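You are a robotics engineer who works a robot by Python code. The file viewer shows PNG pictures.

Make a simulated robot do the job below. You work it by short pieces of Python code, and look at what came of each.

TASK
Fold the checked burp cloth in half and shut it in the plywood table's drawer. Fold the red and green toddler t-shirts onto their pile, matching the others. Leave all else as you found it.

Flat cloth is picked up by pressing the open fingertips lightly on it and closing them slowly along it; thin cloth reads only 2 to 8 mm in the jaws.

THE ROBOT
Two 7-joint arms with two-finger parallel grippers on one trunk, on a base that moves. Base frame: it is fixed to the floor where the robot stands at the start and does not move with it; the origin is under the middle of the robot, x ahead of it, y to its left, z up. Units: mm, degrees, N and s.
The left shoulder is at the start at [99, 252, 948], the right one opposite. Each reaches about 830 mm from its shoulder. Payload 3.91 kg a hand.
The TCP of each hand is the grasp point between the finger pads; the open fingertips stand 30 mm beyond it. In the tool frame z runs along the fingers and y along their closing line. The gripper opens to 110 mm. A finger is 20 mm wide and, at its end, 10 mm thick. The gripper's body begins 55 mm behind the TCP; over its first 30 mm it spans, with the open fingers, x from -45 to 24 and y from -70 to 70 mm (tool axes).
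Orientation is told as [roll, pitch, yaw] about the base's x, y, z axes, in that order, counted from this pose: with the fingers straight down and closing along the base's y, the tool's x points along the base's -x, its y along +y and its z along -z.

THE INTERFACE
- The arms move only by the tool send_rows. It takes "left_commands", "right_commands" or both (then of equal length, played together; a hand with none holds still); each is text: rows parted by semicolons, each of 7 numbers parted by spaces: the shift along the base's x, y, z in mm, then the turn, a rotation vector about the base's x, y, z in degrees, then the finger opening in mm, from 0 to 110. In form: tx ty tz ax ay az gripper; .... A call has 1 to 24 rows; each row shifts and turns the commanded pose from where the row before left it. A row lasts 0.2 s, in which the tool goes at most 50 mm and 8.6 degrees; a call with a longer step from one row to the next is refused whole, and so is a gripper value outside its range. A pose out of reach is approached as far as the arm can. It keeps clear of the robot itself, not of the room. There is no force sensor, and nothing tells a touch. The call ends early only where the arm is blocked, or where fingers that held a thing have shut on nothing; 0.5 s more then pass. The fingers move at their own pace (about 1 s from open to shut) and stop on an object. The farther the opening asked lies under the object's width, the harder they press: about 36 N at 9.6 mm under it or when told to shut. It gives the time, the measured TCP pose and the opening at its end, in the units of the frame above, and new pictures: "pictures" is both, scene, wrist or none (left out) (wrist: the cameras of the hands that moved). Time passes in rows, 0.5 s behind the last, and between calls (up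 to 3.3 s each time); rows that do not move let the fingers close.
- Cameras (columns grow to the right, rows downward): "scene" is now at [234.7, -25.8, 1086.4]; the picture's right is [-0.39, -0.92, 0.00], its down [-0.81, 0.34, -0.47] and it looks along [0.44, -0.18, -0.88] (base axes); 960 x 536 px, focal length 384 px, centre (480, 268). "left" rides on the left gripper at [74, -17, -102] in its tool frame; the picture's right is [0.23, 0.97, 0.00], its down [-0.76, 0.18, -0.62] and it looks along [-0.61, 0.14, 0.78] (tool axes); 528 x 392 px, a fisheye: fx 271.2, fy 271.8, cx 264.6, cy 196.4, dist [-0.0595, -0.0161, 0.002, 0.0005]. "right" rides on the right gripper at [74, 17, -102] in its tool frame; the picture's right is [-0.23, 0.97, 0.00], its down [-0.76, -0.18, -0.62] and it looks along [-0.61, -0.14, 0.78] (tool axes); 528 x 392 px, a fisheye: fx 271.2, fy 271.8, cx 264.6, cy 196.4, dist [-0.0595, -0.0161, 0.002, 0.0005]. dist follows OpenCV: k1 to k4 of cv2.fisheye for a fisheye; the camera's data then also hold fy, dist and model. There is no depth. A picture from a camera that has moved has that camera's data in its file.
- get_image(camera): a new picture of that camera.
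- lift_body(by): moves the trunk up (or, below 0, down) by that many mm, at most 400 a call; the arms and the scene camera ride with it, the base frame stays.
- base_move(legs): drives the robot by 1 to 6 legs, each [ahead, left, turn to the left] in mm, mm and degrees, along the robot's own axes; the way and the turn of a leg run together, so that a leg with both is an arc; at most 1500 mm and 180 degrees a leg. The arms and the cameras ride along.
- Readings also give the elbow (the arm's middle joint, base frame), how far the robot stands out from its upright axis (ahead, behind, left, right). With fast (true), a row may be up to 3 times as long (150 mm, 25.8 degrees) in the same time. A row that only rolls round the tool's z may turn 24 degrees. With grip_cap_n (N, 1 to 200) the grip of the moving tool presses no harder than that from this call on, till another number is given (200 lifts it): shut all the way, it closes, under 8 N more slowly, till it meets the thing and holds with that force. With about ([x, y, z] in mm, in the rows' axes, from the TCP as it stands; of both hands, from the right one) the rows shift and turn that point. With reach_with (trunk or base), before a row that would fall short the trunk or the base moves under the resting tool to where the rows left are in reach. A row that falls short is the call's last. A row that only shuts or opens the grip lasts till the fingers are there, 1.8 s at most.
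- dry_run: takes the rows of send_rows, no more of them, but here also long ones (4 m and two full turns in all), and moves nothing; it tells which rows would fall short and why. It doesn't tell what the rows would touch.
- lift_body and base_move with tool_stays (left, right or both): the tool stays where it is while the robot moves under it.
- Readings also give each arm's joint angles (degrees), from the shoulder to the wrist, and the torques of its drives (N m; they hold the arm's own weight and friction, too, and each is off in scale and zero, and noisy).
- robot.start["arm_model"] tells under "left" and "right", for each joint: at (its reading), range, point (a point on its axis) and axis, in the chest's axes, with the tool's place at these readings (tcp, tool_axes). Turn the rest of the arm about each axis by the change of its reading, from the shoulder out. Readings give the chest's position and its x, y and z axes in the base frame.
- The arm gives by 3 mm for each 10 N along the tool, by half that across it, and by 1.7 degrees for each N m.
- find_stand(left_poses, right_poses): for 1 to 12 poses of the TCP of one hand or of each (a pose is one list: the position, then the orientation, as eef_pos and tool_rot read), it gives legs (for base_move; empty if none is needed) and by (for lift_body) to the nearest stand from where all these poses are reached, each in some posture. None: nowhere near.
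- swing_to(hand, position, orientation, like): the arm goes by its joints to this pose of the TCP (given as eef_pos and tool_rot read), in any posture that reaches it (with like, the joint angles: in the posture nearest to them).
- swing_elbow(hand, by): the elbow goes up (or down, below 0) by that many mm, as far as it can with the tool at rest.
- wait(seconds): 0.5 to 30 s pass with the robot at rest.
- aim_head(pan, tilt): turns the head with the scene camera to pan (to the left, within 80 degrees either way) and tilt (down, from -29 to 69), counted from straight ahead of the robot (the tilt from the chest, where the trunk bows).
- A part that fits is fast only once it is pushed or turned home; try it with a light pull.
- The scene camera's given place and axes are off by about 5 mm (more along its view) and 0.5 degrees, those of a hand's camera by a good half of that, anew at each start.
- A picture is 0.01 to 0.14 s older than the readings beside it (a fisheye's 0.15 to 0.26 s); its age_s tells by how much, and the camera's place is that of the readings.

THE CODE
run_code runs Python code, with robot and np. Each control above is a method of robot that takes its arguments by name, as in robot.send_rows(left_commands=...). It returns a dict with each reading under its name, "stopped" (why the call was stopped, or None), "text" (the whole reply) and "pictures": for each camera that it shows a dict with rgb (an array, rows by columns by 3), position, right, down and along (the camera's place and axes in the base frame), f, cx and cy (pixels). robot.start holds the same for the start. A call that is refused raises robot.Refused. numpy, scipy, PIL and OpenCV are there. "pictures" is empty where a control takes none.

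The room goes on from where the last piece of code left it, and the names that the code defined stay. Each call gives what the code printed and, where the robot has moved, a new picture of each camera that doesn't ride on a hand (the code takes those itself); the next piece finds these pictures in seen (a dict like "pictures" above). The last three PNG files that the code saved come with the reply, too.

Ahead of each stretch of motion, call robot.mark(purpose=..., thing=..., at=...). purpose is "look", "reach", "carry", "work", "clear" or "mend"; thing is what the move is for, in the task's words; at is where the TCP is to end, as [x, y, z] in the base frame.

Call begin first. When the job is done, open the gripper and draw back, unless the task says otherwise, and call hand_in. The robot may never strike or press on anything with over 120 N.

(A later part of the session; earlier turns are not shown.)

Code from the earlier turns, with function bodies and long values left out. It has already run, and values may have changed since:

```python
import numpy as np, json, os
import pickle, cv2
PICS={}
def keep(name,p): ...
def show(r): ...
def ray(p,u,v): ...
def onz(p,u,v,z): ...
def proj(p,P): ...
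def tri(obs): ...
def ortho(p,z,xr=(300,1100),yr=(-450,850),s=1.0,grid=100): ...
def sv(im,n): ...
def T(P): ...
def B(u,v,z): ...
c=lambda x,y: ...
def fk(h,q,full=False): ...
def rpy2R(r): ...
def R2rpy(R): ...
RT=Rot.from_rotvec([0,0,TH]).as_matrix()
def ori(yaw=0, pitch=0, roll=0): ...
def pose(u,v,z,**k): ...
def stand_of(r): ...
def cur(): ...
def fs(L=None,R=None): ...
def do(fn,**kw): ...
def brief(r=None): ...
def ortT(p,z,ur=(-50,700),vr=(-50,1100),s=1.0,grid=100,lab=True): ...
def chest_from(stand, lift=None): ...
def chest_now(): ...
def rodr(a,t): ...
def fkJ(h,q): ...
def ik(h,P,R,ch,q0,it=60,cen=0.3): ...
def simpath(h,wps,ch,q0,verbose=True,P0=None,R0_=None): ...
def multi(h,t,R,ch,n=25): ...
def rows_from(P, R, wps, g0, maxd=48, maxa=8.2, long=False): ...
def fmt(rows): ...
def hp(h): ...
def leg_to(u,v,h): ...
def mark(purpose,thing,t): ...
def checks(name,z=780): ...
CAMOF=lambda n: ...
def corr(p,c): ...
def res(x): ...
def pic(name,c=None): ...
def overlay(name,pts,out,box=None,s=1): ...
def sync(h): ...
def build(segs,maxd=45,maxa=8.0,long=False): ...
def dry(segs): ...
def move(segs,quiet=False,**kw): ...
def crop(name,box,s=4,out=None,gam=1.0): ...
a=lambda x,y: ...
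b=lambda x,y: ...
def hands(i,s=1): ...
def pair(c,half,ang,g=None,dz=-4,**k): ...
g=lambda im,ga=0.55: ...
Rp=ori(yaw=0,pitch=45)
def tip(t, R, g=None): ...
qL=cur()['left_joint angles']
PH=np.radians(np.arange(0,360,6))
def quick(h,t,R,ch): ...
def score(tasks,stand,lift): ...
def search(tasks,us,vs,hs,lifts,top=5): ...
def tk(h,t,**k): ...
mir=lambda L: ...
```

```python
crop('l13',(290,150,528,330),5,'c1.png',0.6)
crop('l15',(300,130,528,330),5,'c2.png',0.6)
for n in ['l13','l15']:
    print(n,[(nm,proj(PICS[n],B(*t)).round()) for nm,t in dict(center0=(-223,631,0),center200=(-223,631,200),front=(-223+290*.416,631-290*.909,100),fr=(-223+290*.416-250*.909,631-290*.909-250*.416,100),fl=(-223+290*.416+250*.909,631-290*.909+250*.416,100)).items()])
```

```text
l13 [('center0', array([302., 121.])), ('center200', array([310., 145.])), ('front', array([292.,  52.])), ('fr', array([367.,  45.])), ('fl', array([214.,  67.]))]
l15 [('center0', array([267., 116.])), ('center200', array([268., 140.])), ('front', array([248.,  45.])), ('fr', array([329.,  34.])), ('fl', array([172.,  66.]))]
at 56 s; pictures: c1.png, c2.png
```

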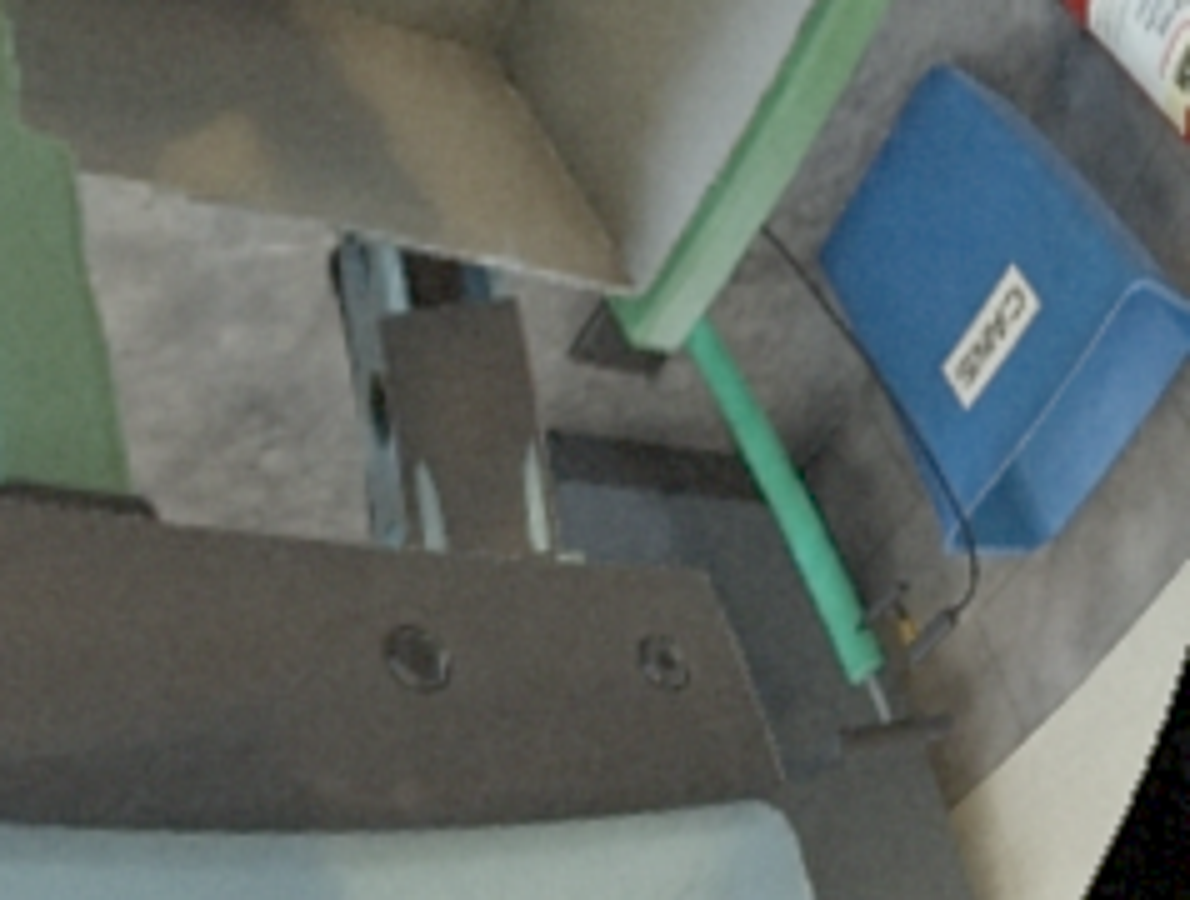

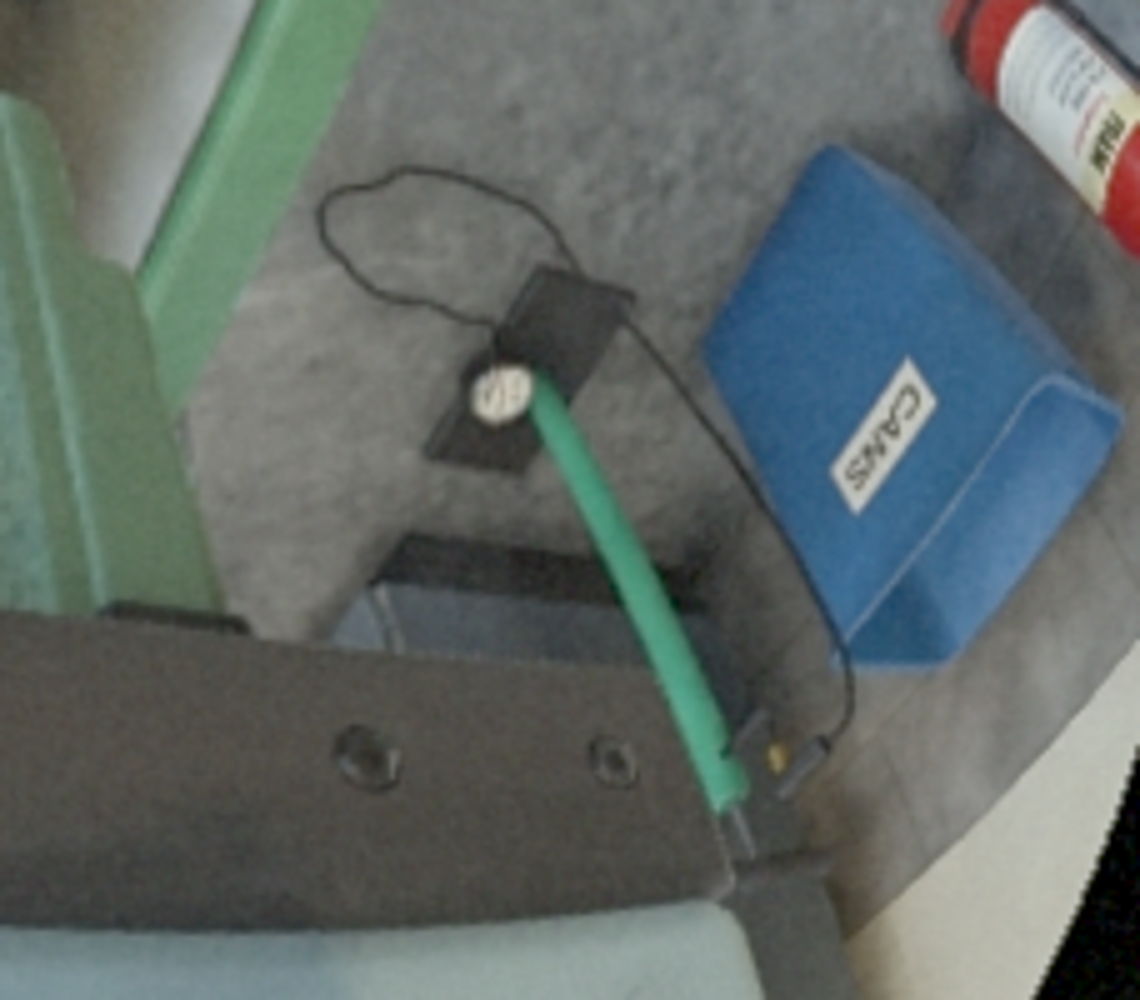

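```python
def rob(x,y,z):
    bx,by,hd=cur()['robot x, y, heading']; a_=np.radians(hd)
    return tuple(T([bx+x*np.cos(a_)-y*np.sin(a_),by+x*np.sin(a_)+y*np.cos(a_),z]))
tR=rob(340,-40,935); print(tR)
segs=[dict(R=((-60,242,775),ori(yaw=-8,pitch=40),10)),dict(R=((-105,275,865),ori(yaw=-38,pitch=18),36),L=((185,310,950),ori(yaw=-38),36),gnow=1),dict(R=(tR,ori(yaw=-65),36),L=(rob(480,240,955),ori(yaw=-65),36))]
dry(segs)
mark('clear',"the drawer",tR)
move(segs); brief()
pic('s18');pic('r18');pic('l18'); hands(18,1.4)
```

```text
(np.float64(-117.6339690193588), np.float64(305.0961299316367), np.float64(935.0))
DRY every row is in reach
left T [193.  294.8 956. ] dev [-2.2  0.4  1. ] ang 0.1 g 36.3 q [ 117.   50.  -91.  109.  -89.   90. -120.] tau [15.24, 1.2, 9.09, -0.44, 0.13, 0.09, -0.04]
right T [-117.8  305.8  934.7] dev [-0.1  0.7 -0.3] ang 0.4 g 36.1 q [  91.   18.  -70.  124.   75. -113.  100.] tau [14.72, -1.59, 7.0, 2.44, -0.07, -0.15, 0.0]
t 58.8 rows 12
t 58.8 stopped None
left T [193.  294.8 956. ] z [-0. -0. -1.] y [ 0.91  0.42 -0.  ] g 36.3 q [117.2, 50.1, -90.9, 109.3, -89.4, 89.6, -120.5] elb [ 342.  565. 1148.] tau [15.24, 1.2, 9.09, -0.44, 0.13, 0.09, -0.04]
right T [-117.8  305.8  934.7] z [-0. -0. -1.] y [ 0.91  0.42 -0.  ] g 36.1 q [90.7, 17.5, -70.0, 124.4, 75.3, -112.9, 99.5] elb [-370.  170. 1013.] tau [14.72, -1.59, 7.0, 2.44, -0.07, -0.15, 0.0]
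base [-223.  631.] head -65.4 chest [-207.  593. 1152.] tilt 26.1 trunk [-407.0, 108.0] out [530.0, 290.0, 550.0, 400.0] head [8.1, 60.1]
at 59 s; pictures: scene, hands.png
```

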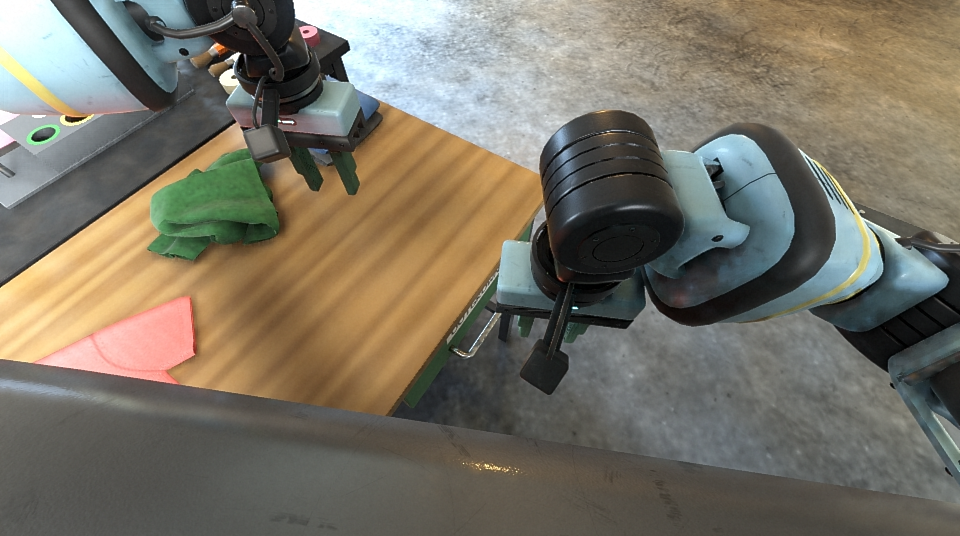

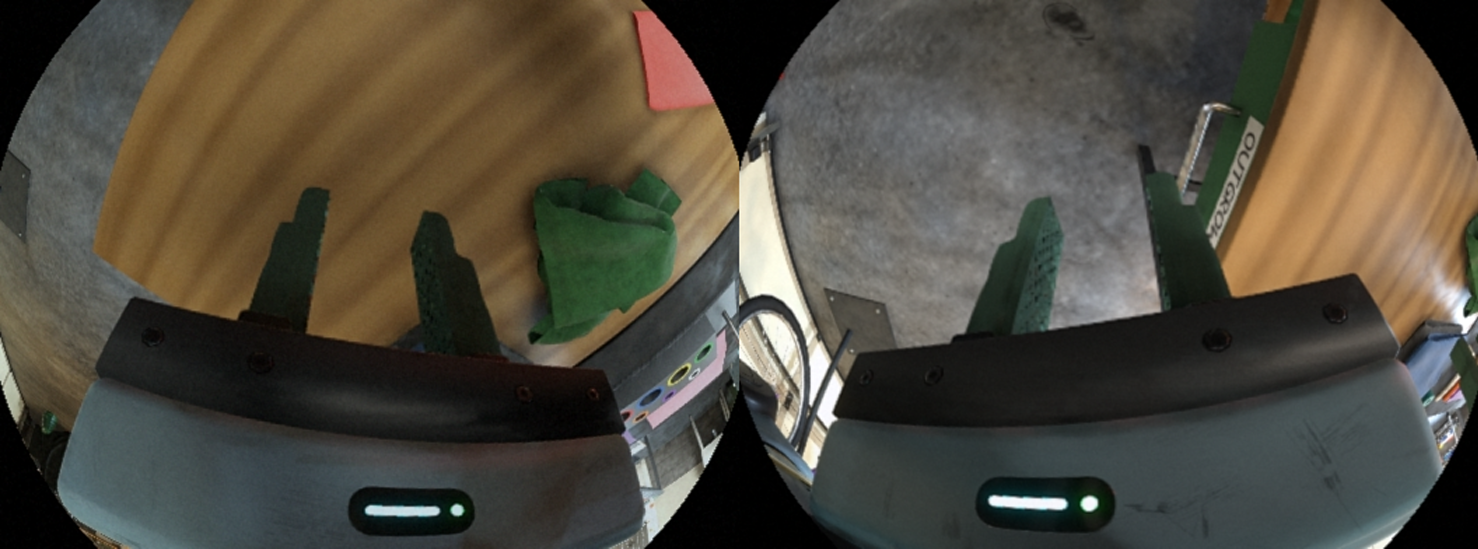

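```python
def torob(P):
    bx,by,hd=cur()['robot x, y, heading']; a_=np.radians(hd); d=np.array(P[:2])-[bx,by]
    return np.array([d[0]*np.cos(a_)+d[1]*np.sin(a_),-d[0]*np.sin(a_)+d[1]*np.cos(a_)]).round()
for z in [0,200]: print(z,[torob(onz(PICS['r18'],u,0,z)) for u in [90,170,260,350]])
print([torob(onz(PICS['r6'],*p,30)) for p in [(40,45),(20,20),(100,0)]],[torob(onz(PICS['r4'],*p,30)) for p in [(20,70),(72,10)]])
crop('r4',(0,0,200,150),5,'c1.png',0.6)
def floorview(n,z=0):
    bx,by,hd=cur()['robot x, y, heading']; a_=np.radians(hd)
    xs=np.arange(600,-500,-2.);ys=np.arange(600,-600,-2.);X,Y=np.meshgrid(xs,ys,indexing='ij')
    P=np.stack([bx+X*np.cos(a_)-Y*np.sin(a_),by+X*np.sin(a_)+Y*np.cos(a_),X*0+z],-1); uv=proj(PICS[n],P).astype(np.float32)
    im=np.ascontiguousarray(g(cv2.remap(PICS[n]['rgb'],uv[...,0],uv[...,1],cv2.INTER_CUBIC)))
    for rr in [100,200,300,400]: cv2.circle(im,(300,300),rr//2,(255,255,0),1)
    return im
sv(np.hstack([floorview('r4'),floorview('r15'),floorview('l15')]),'o1.png')
```

```text
0 [array([-153., -705.]), array([  71., -348.]), array([190., -25.]), array([233., 310.])]
200 [array([ -72., -573.]), array([ 110., -285.]), array([205., -25.]), array([240., 245.])]
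[array([  74., -114.]), array([ -74., -104.]), array([121.,  81.])] [array([  74., -122.]), array([ 81., 110.])]
at 59 s; pictures: c1.png, o1.png
```

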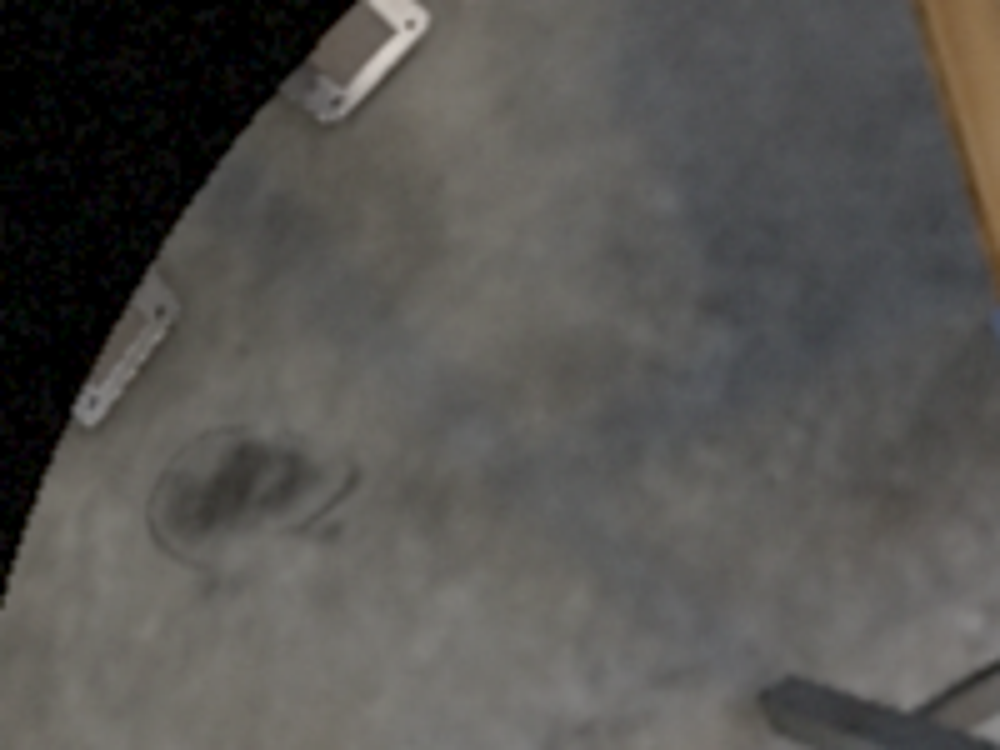

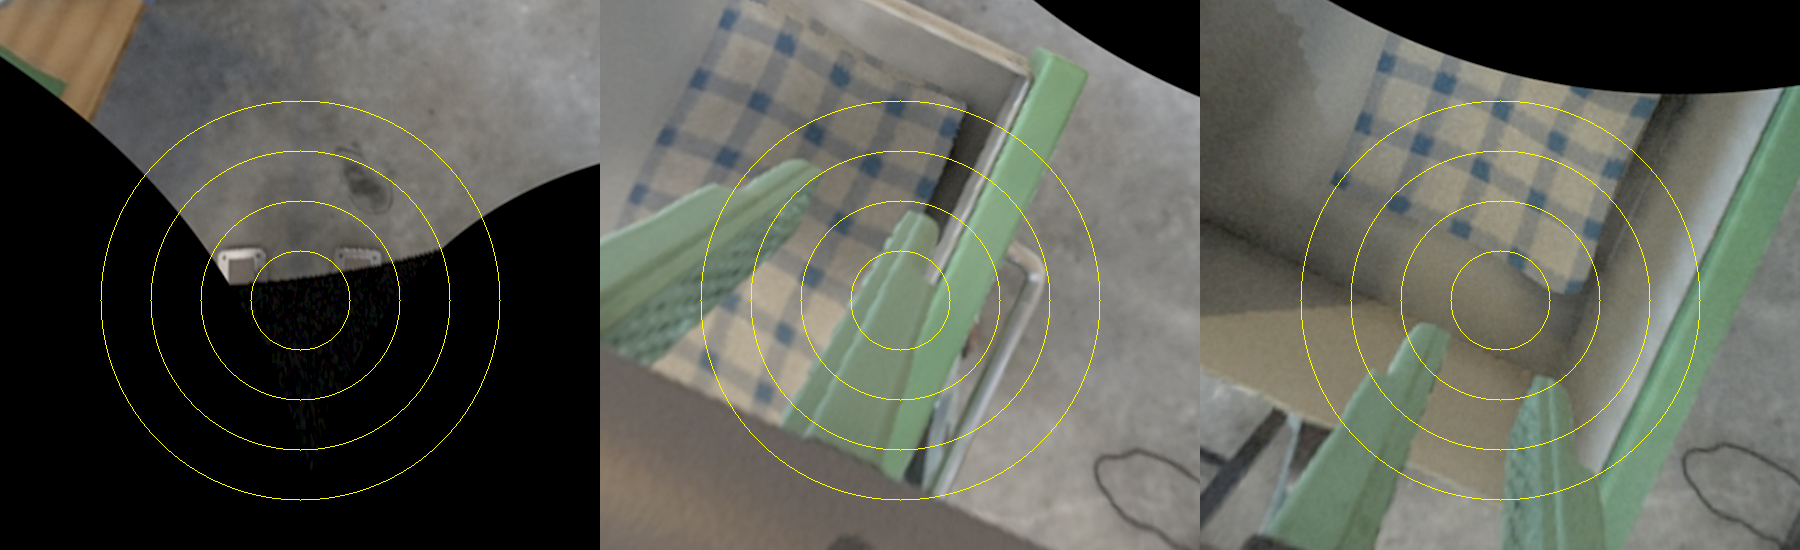

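```python
mark('reach',"the red t-shirt",(352,966,811))
leg=leg_to(-218,750,0); print(leg)
r=do('base_move',legs=[leg]); sync('left'); sync('right')
r=do('aim_head',pan=0,tilt=58); brief()
pic('s19');pic('l19');pic('r19'); hands(19,1.4)
sv(ortT('s19',785,(0,600),(400,1050),1.6,50),'o1.png')
```

```text
[-63.8, 108.6, 65.4]
t 63.2 stopped None
left T [261.6 991.6 955.8] z [ 0. -0. -1.] y [-0.01  1.   -0.  ] g 36.3 q [117.1, 50.1, -90.9, 109.3, -89.4, 89.6, -120.5] elb [  78. 1241. 1147.] tau [14.57, 0.84, 9.17, -0.51, 0.23, 0.1, -0.1]
right T [121.5 713.5 934.9] z [ 0.01 -0.   -1.  ] y [-0.  1. -0.] g 36.1 q [90.7, 17.5, -70.0, 124.4, 75.1, -112.9, 99.3] elb [ 139.  427. 1013.] tau [14.22, -1.2, 7.1, 2.32, 0.03, -0.06, 0.02]
base [-220.  754.] head -0.1 chest [-177.  753. 1153.] tilt 26.1 trunk [-407.0, 108.0] out [530.0, 290.0, 550.0, 400.0] head [0.0, 58.1]
at 63 s; pictures: scene, hands.png, o1.png
```

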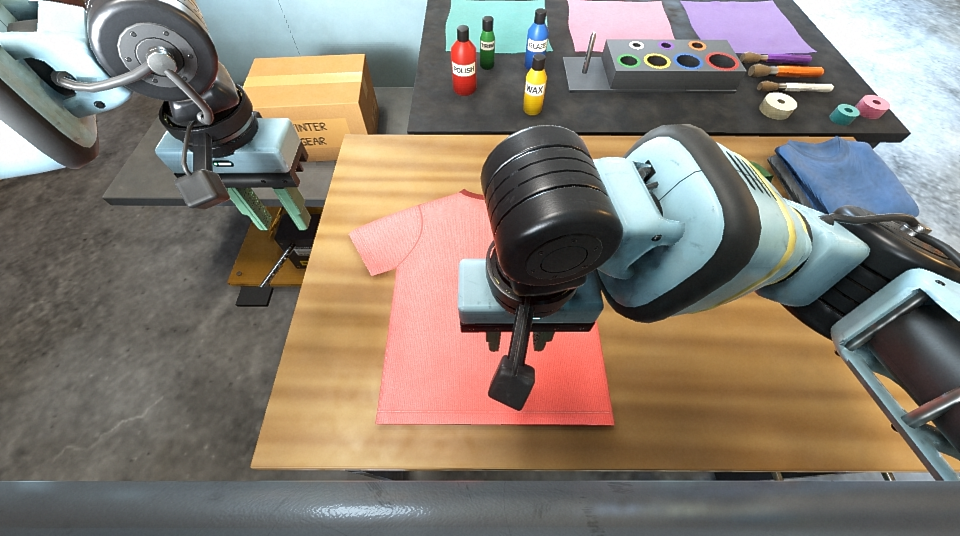

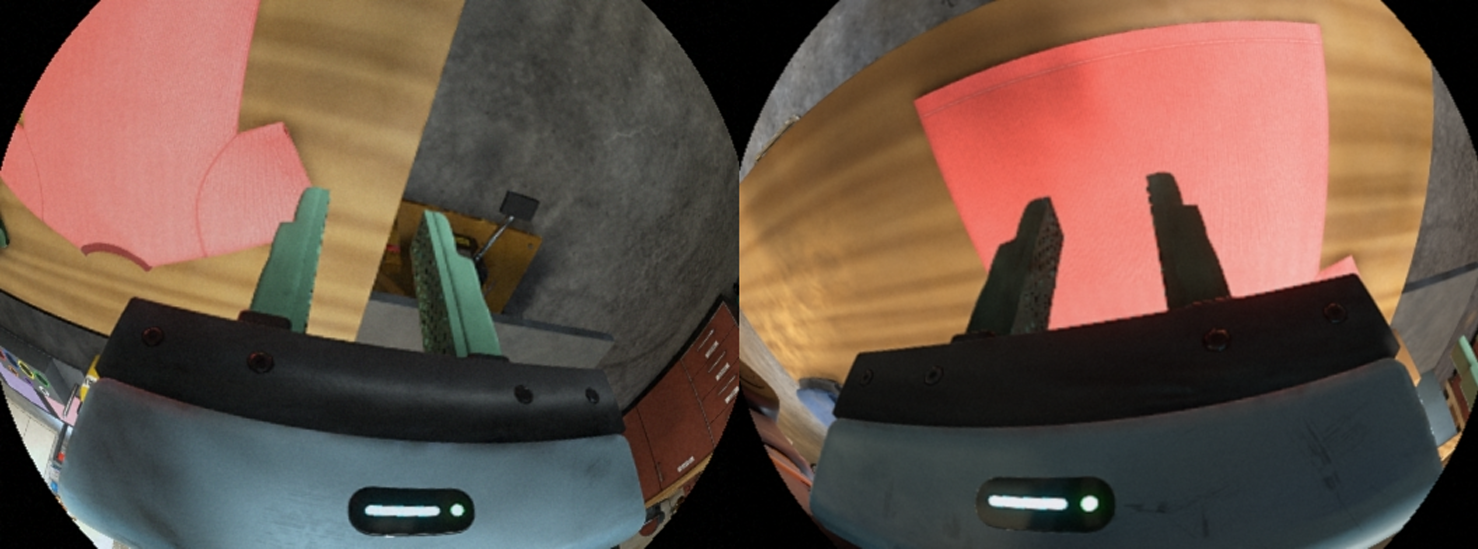

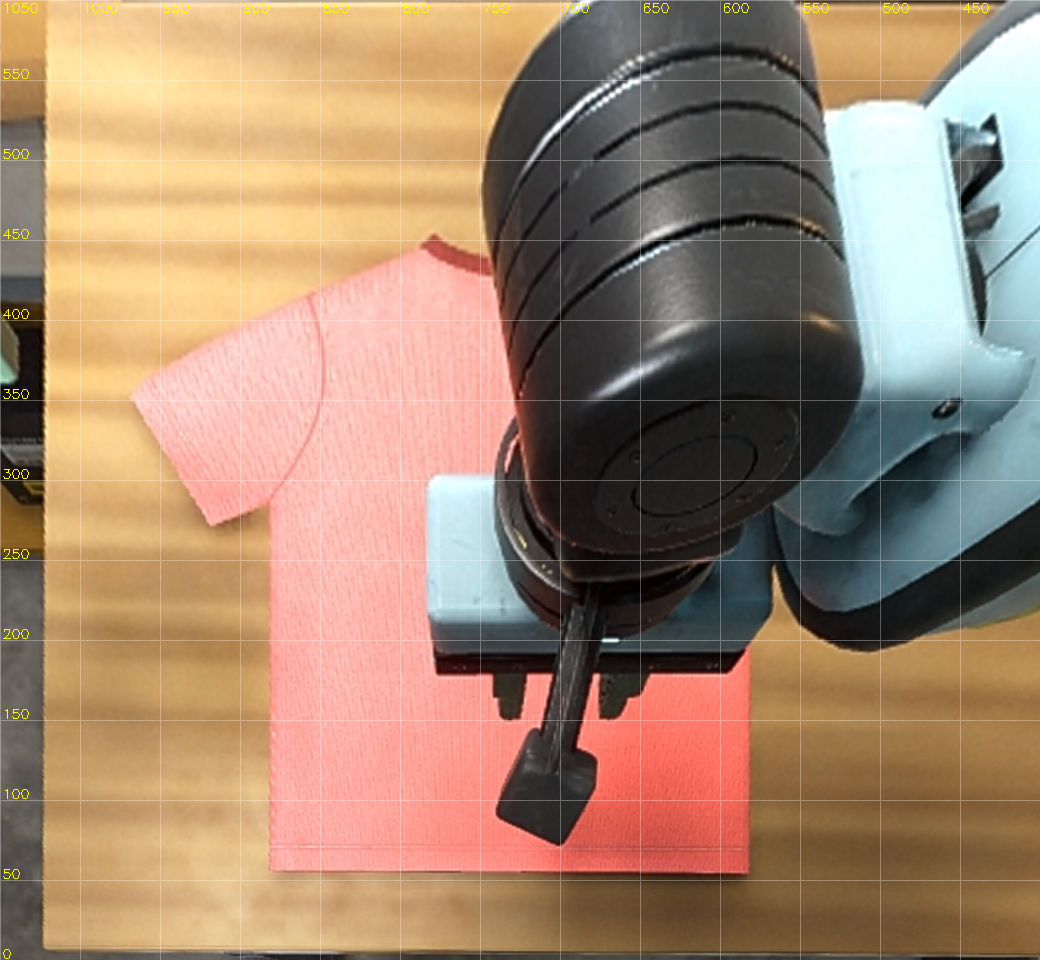

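```python
def mosaic(names,z,ur,vr,s,grid=50,ga=0.7): return g(np.hstack([ortT(n,z,ur,vr,s,grid) for n in names]),ga)
sv(np.vstack([mosaic(['s1','s2','s16' if 0 else 's15','l10'],z,(330,630),(-30,230),1.4) for z in (815,830)]),'o1.png')
crop('s15',(245,60,395,175),8,'c1.png',0.7)
crop('l10',(110,115,250,245),8,'c2.png',0.6)
```

```text
at 63 s; pictures: o1.png, c1.png, c2.png
```

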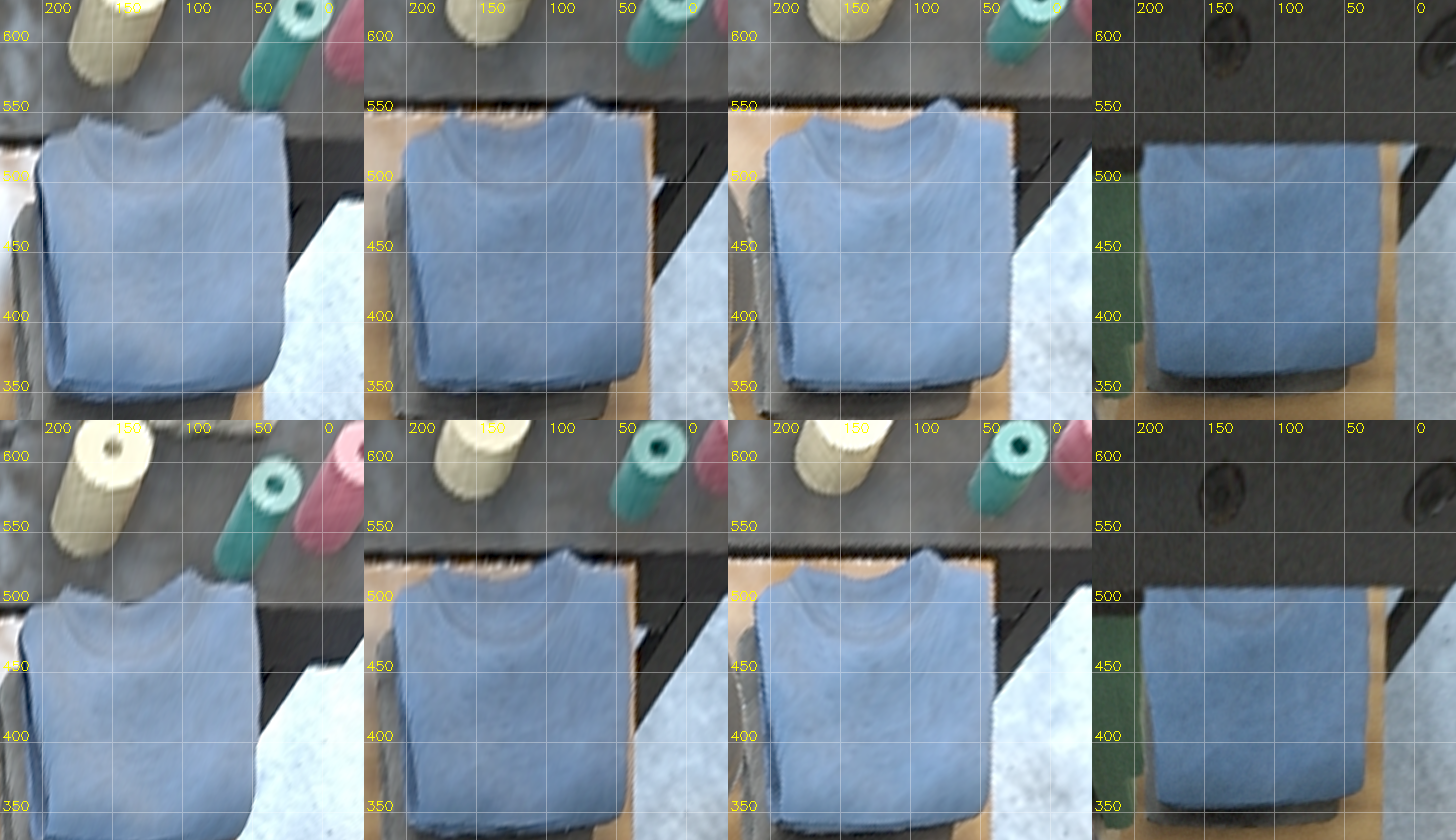

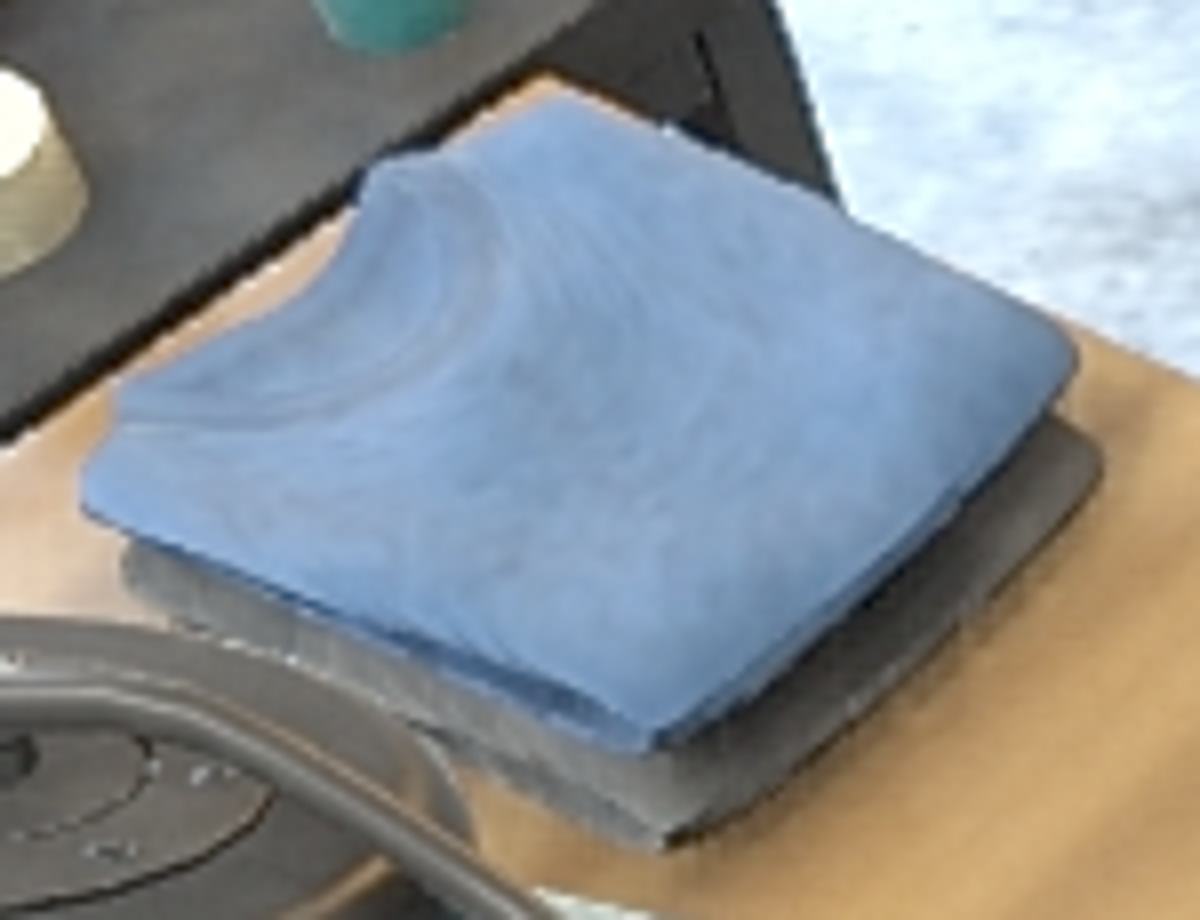

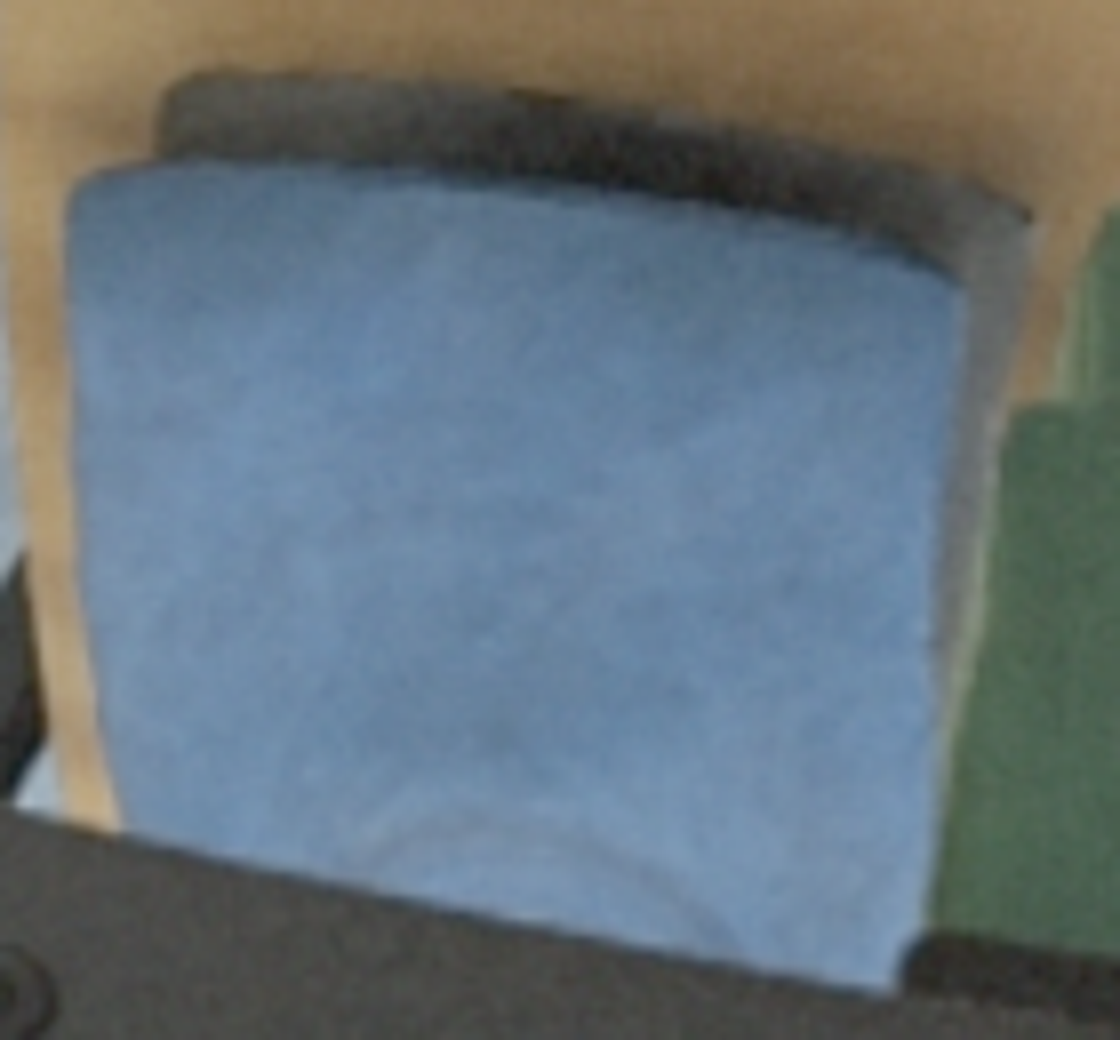

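```python
def foldpath(Ls,Le,Rs,Re,oriL,oriR,n=9,hL=0.8,hR=0.8):
    segs=[]
    for k in range(1,n+1):
        a_=np.pi*k/n; f=(1-np.cos(a_))/2; s_={}
        for key,s0,e0,of,hh in [('L',Ls,Le,oriL,hL),('R',Rs,Re,oriR,hR)]:
            if s0 is None: continue
            s0=np.array(s0,float); e0=np.array(e0,float); rad=np.linalg.norm((e0-s0)[:2])/2
            p=s0+(e0-s0)*f; p[2]+=hh*rad*np.sin(a_); s_[key]=tip(p,of(k/n))
        segs.append(s_)
    return segs
Rg=ori(roll=-2)
hov=[dict(L=tip((348,958,805),Rg,44),R=tip((69,875,805),Rg,36))]
test=hov+[dict(L=tip((348,938,780),Rg),R=tip((69,859,783),Rg))]+foldpath((348,938,780),(348,701,797),(69,859,783),(69,779,798),lambda f:ori(roll=-2+27*f,pitch=22*f),lambda f:ori(roll=-2+32*f),n=4)
dry(test)
```

```text
DRY every row is in reach
at 63 s; pictures: scene
```

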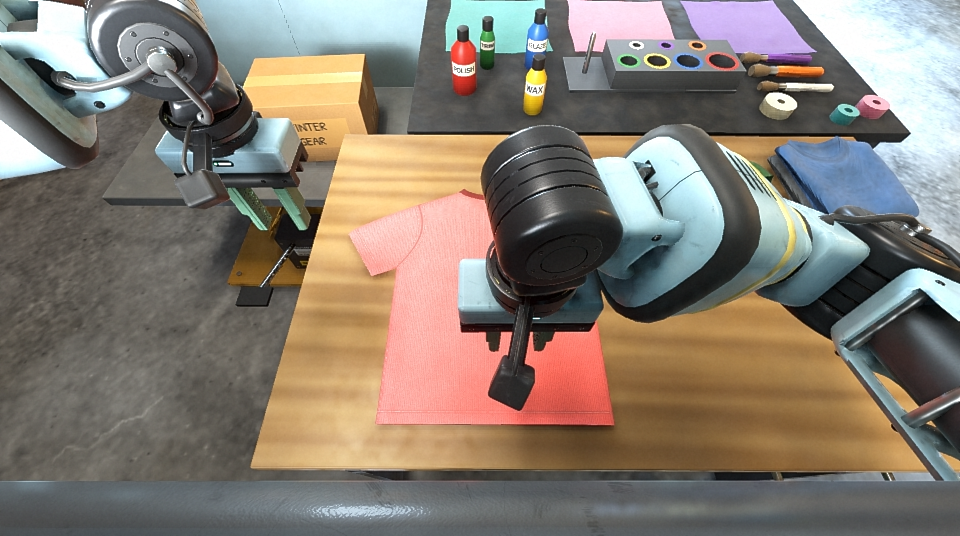

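```python
mark('reach',"the red t-shirt (left sleeve and hem corner)",(348,958,811))
move([dict(L=tip((335,962,850),Rg,44),R=tip((75,855,850),Rg,36),gnow=1)]+hov)
pic('s20');pic('l20');pic('r20'); hands(20,1.4)
def fingermarks(im,h,ur,vr,s,z):
    # draw the footprints of both fingertips, dropped along the tool axis onto height z
    P,R=hp(h); gw=cur()[h+'_gripper_width']
    for sg in (1,-1):
        q=[]
        for x_,y_ in [(-10,0),(10,0),(10,10),(-10,10)]:
            t=T(P+R@np.array([x_,sg*(gw/2+y_),30])); q.append(((vr[1]-t[1])*s,(ur[1]-t[0])*s))
        cv2.polylines(im,[np.int32(q)],True,(0,0,255),1)
    return im
def handortho(i,z=785,half=90,s=3.5,which='lr',ga=0.8):
    ims=[]
    for k in which:
        h='left' if k=='l' else 'right'; t=T(hp(h)[0]); ur=(round(t[0])-half,round(t[0])+half); vr=(round(t[1])-half,round(t[1])+half)
        ims.append(fingermarks(np.ascontiguousarray(g(ortT(f'{k}{i}',z,ur,vr,s,25),ga)),h,ur,vr,s,z))
    sv(np.hstack(ims),'ho.png')
handortho(20)
```

```text
left T [348.  959.8 834.9] dev [ 0.   0.7 -0.1] ang 0.1 g 44.3 q [ 106.   35.  -94.   82.  -96.   78. -132.] tau [17.73, 1.11, 8.58, 0.33, 0.18, -0.06, -0.04]
right T [ 68.4 877.1 835.4] dev [-0.6  1.1  0.4] ang 0.1 g 36.1 q [ 95.  -9. -95.  99.  70. -94. 109.] tau [12.65, -3.32, 7.97, 3.05, -0.05, -0.02, 0.01]
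t 64.9 rows 6
at 65 s; pictures: scene, hands.png, ho.png
```

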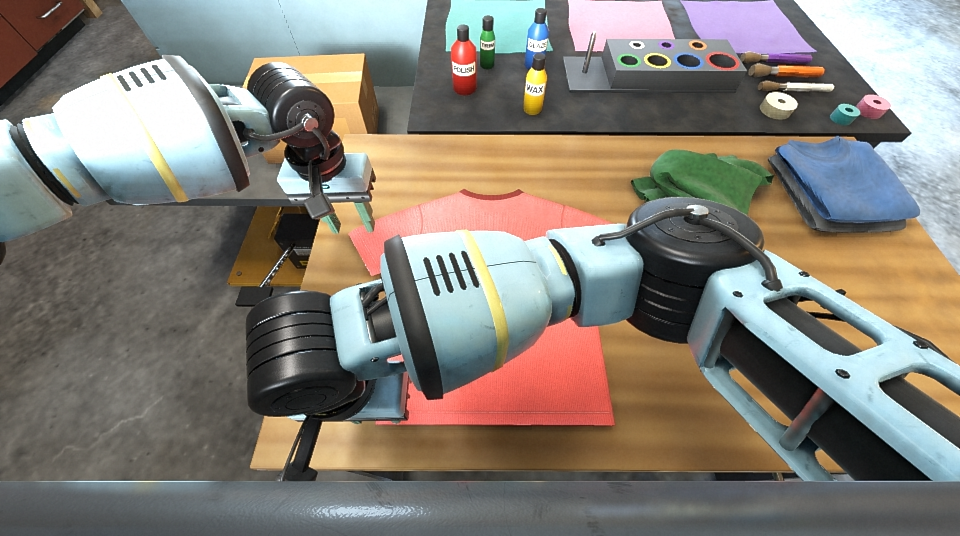

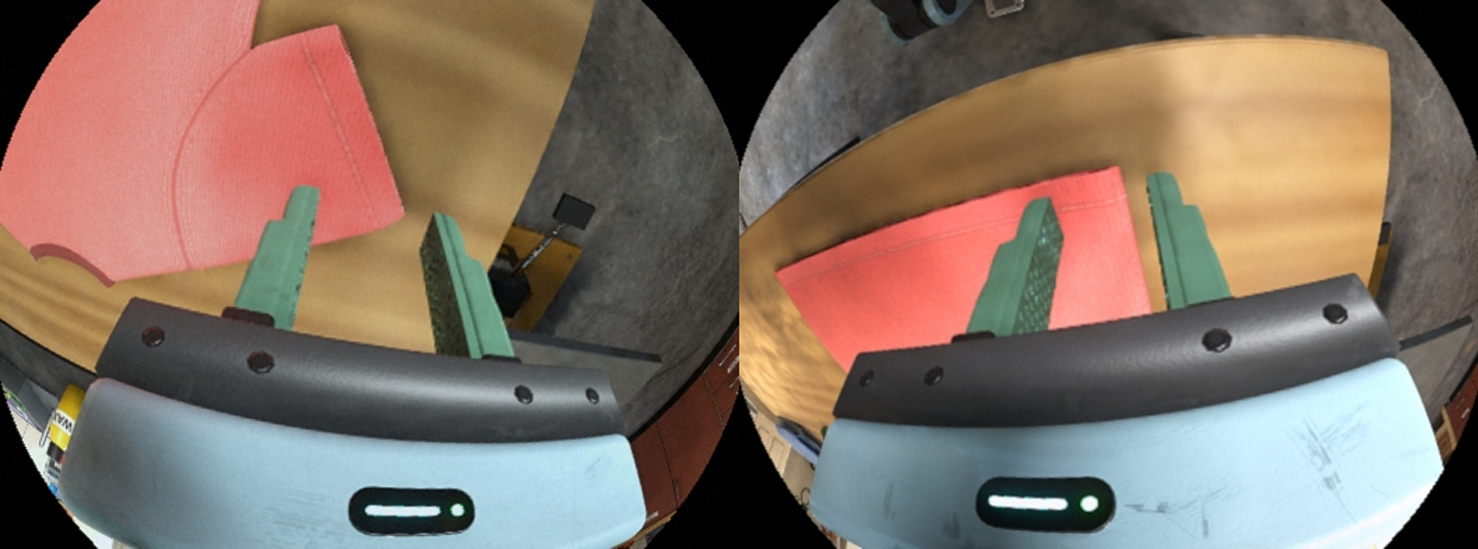

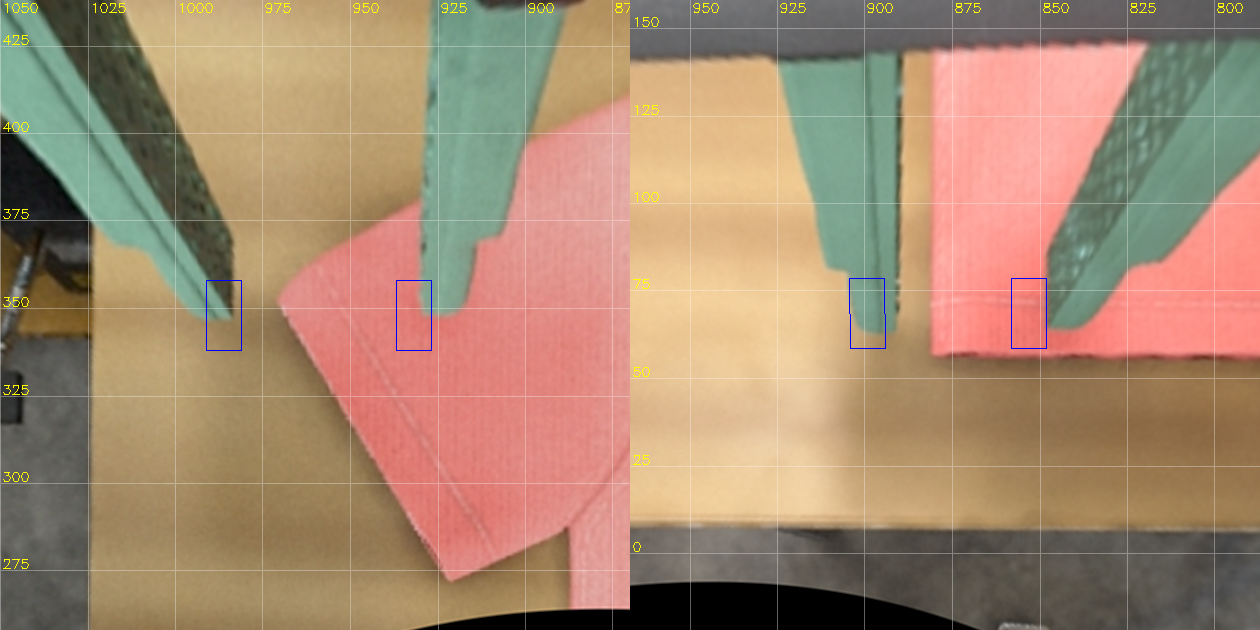

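```python
move([dict(L=tip((348,960,788),Rg),R=tip((69,875,792),Rg)),dict(L=tip((348,960,779),Rg),R=tip((69,875,783),Rg),n=2)])
```

```text
left T [347.9 961.5 809.5] dev [-0.1  0.4  0.5] ang 0.2 g 44.3 q [ 103.   34.  -95.   80.  -97.   75. -133.] tau [17.87, 1.17, 8.51, 0.17, 0.21, 0.01, -0.1]
right T [ 68.6 876.5 813.8] dev [-0.4  0.4  0.8] ang 0.0 g 36.1 q [ 94.  -9. -97.  98.  68. -92. 108.] tau [13.12, -3.83, 7.64, 2.72, -0.03, -0.08, 0.02]
t 66.0 rows 3
at 66 s; pictures: scene
```

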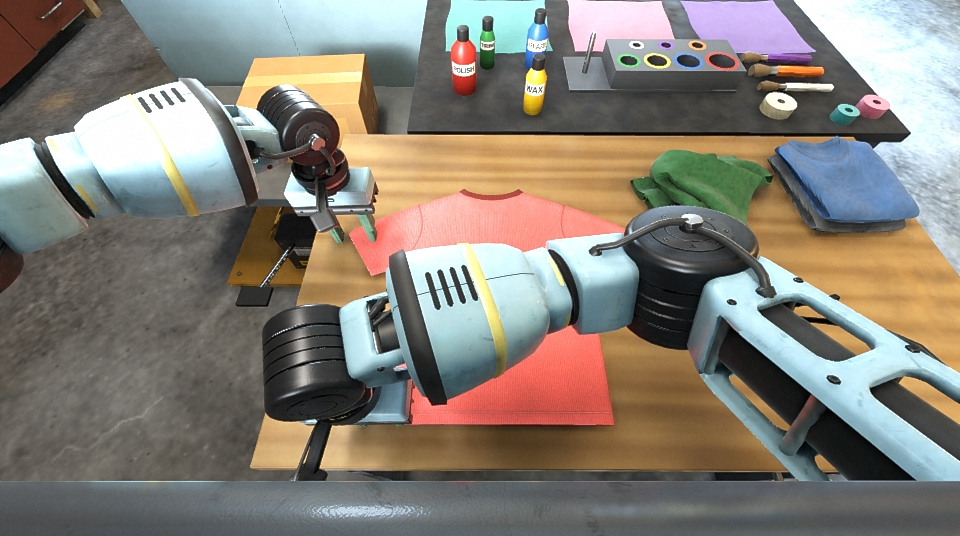

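```python
move([dict(L=tip((348,960,775),Rg),R=tip((69,875,779),Rg))])
pic('l21');pic('r21'); hands(21,1.4)
```

```text
left T [347.7 961.3 808.4] dev [-0.3  0.3  3.4] ang 0.3 g 44.3 q [ 103.   34.  -95.   80.  -98.   75. -133.] tau [15.34, 0.39, 6.73, 0.27, 0.25, -0.06, -0.06]
right T [ 68.6 876.5 812.9] dev [-0.4  0.4  3.9] ang 0.1 g 36.3 q [ 94.  -9. -97.  98.  68. -92. 108.] tau [10.05, -3.53, 4.85, 1.84, 0.11, 0.34, 0.0]
t 66.4 rows 1
at 66 s; pictures: scene, hands.png
```

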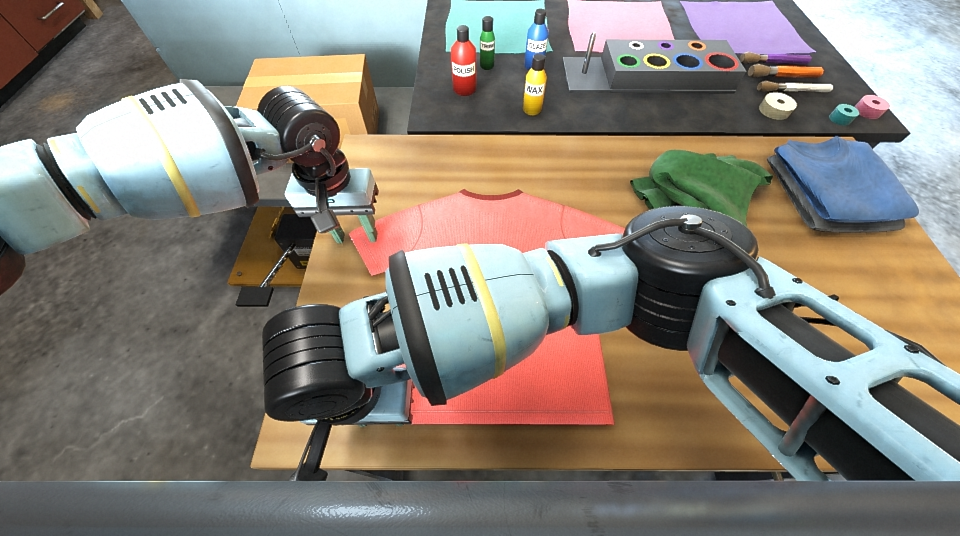

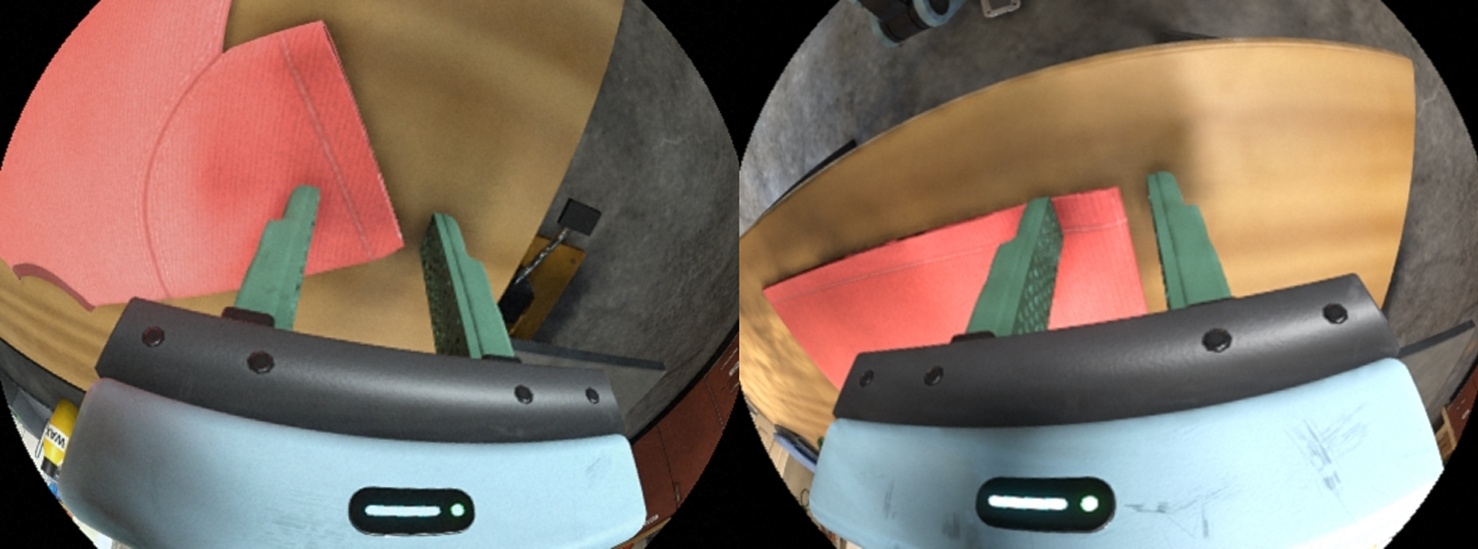

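```python
move([dict(L=tip((348,940,775),Rg,0),R=tip((69,859,779),Rg,0),n=6),dict(L=(None,None,0),R=(None,None,0))])
pic('s22');pic('l22');pic('r22'); hands(22,1.4)
```

```text
left T [348.  941.9 809.3] dev [0.  0.9 4.3] ang 0.4 g 3.4 q [ 103.   32.  -95.   80.  -98.   75. -131.] tau [14.27, 0.0, 6.54, 0.77, 0.43, -0.15, -0.06]
right T [ 68.5 862.4 813.6] dev [-0.5  2.4  4.6] ang 0.4 g 2.5 q [ 94.  -7. -97. 101.  68. -92. 108.] tau [11.06, -1.35, 4.59, 1.76, 0.12, -0.51, 0.02]
t 68.2 rows 7
at 68 s; pictures: scene, hands.png
```

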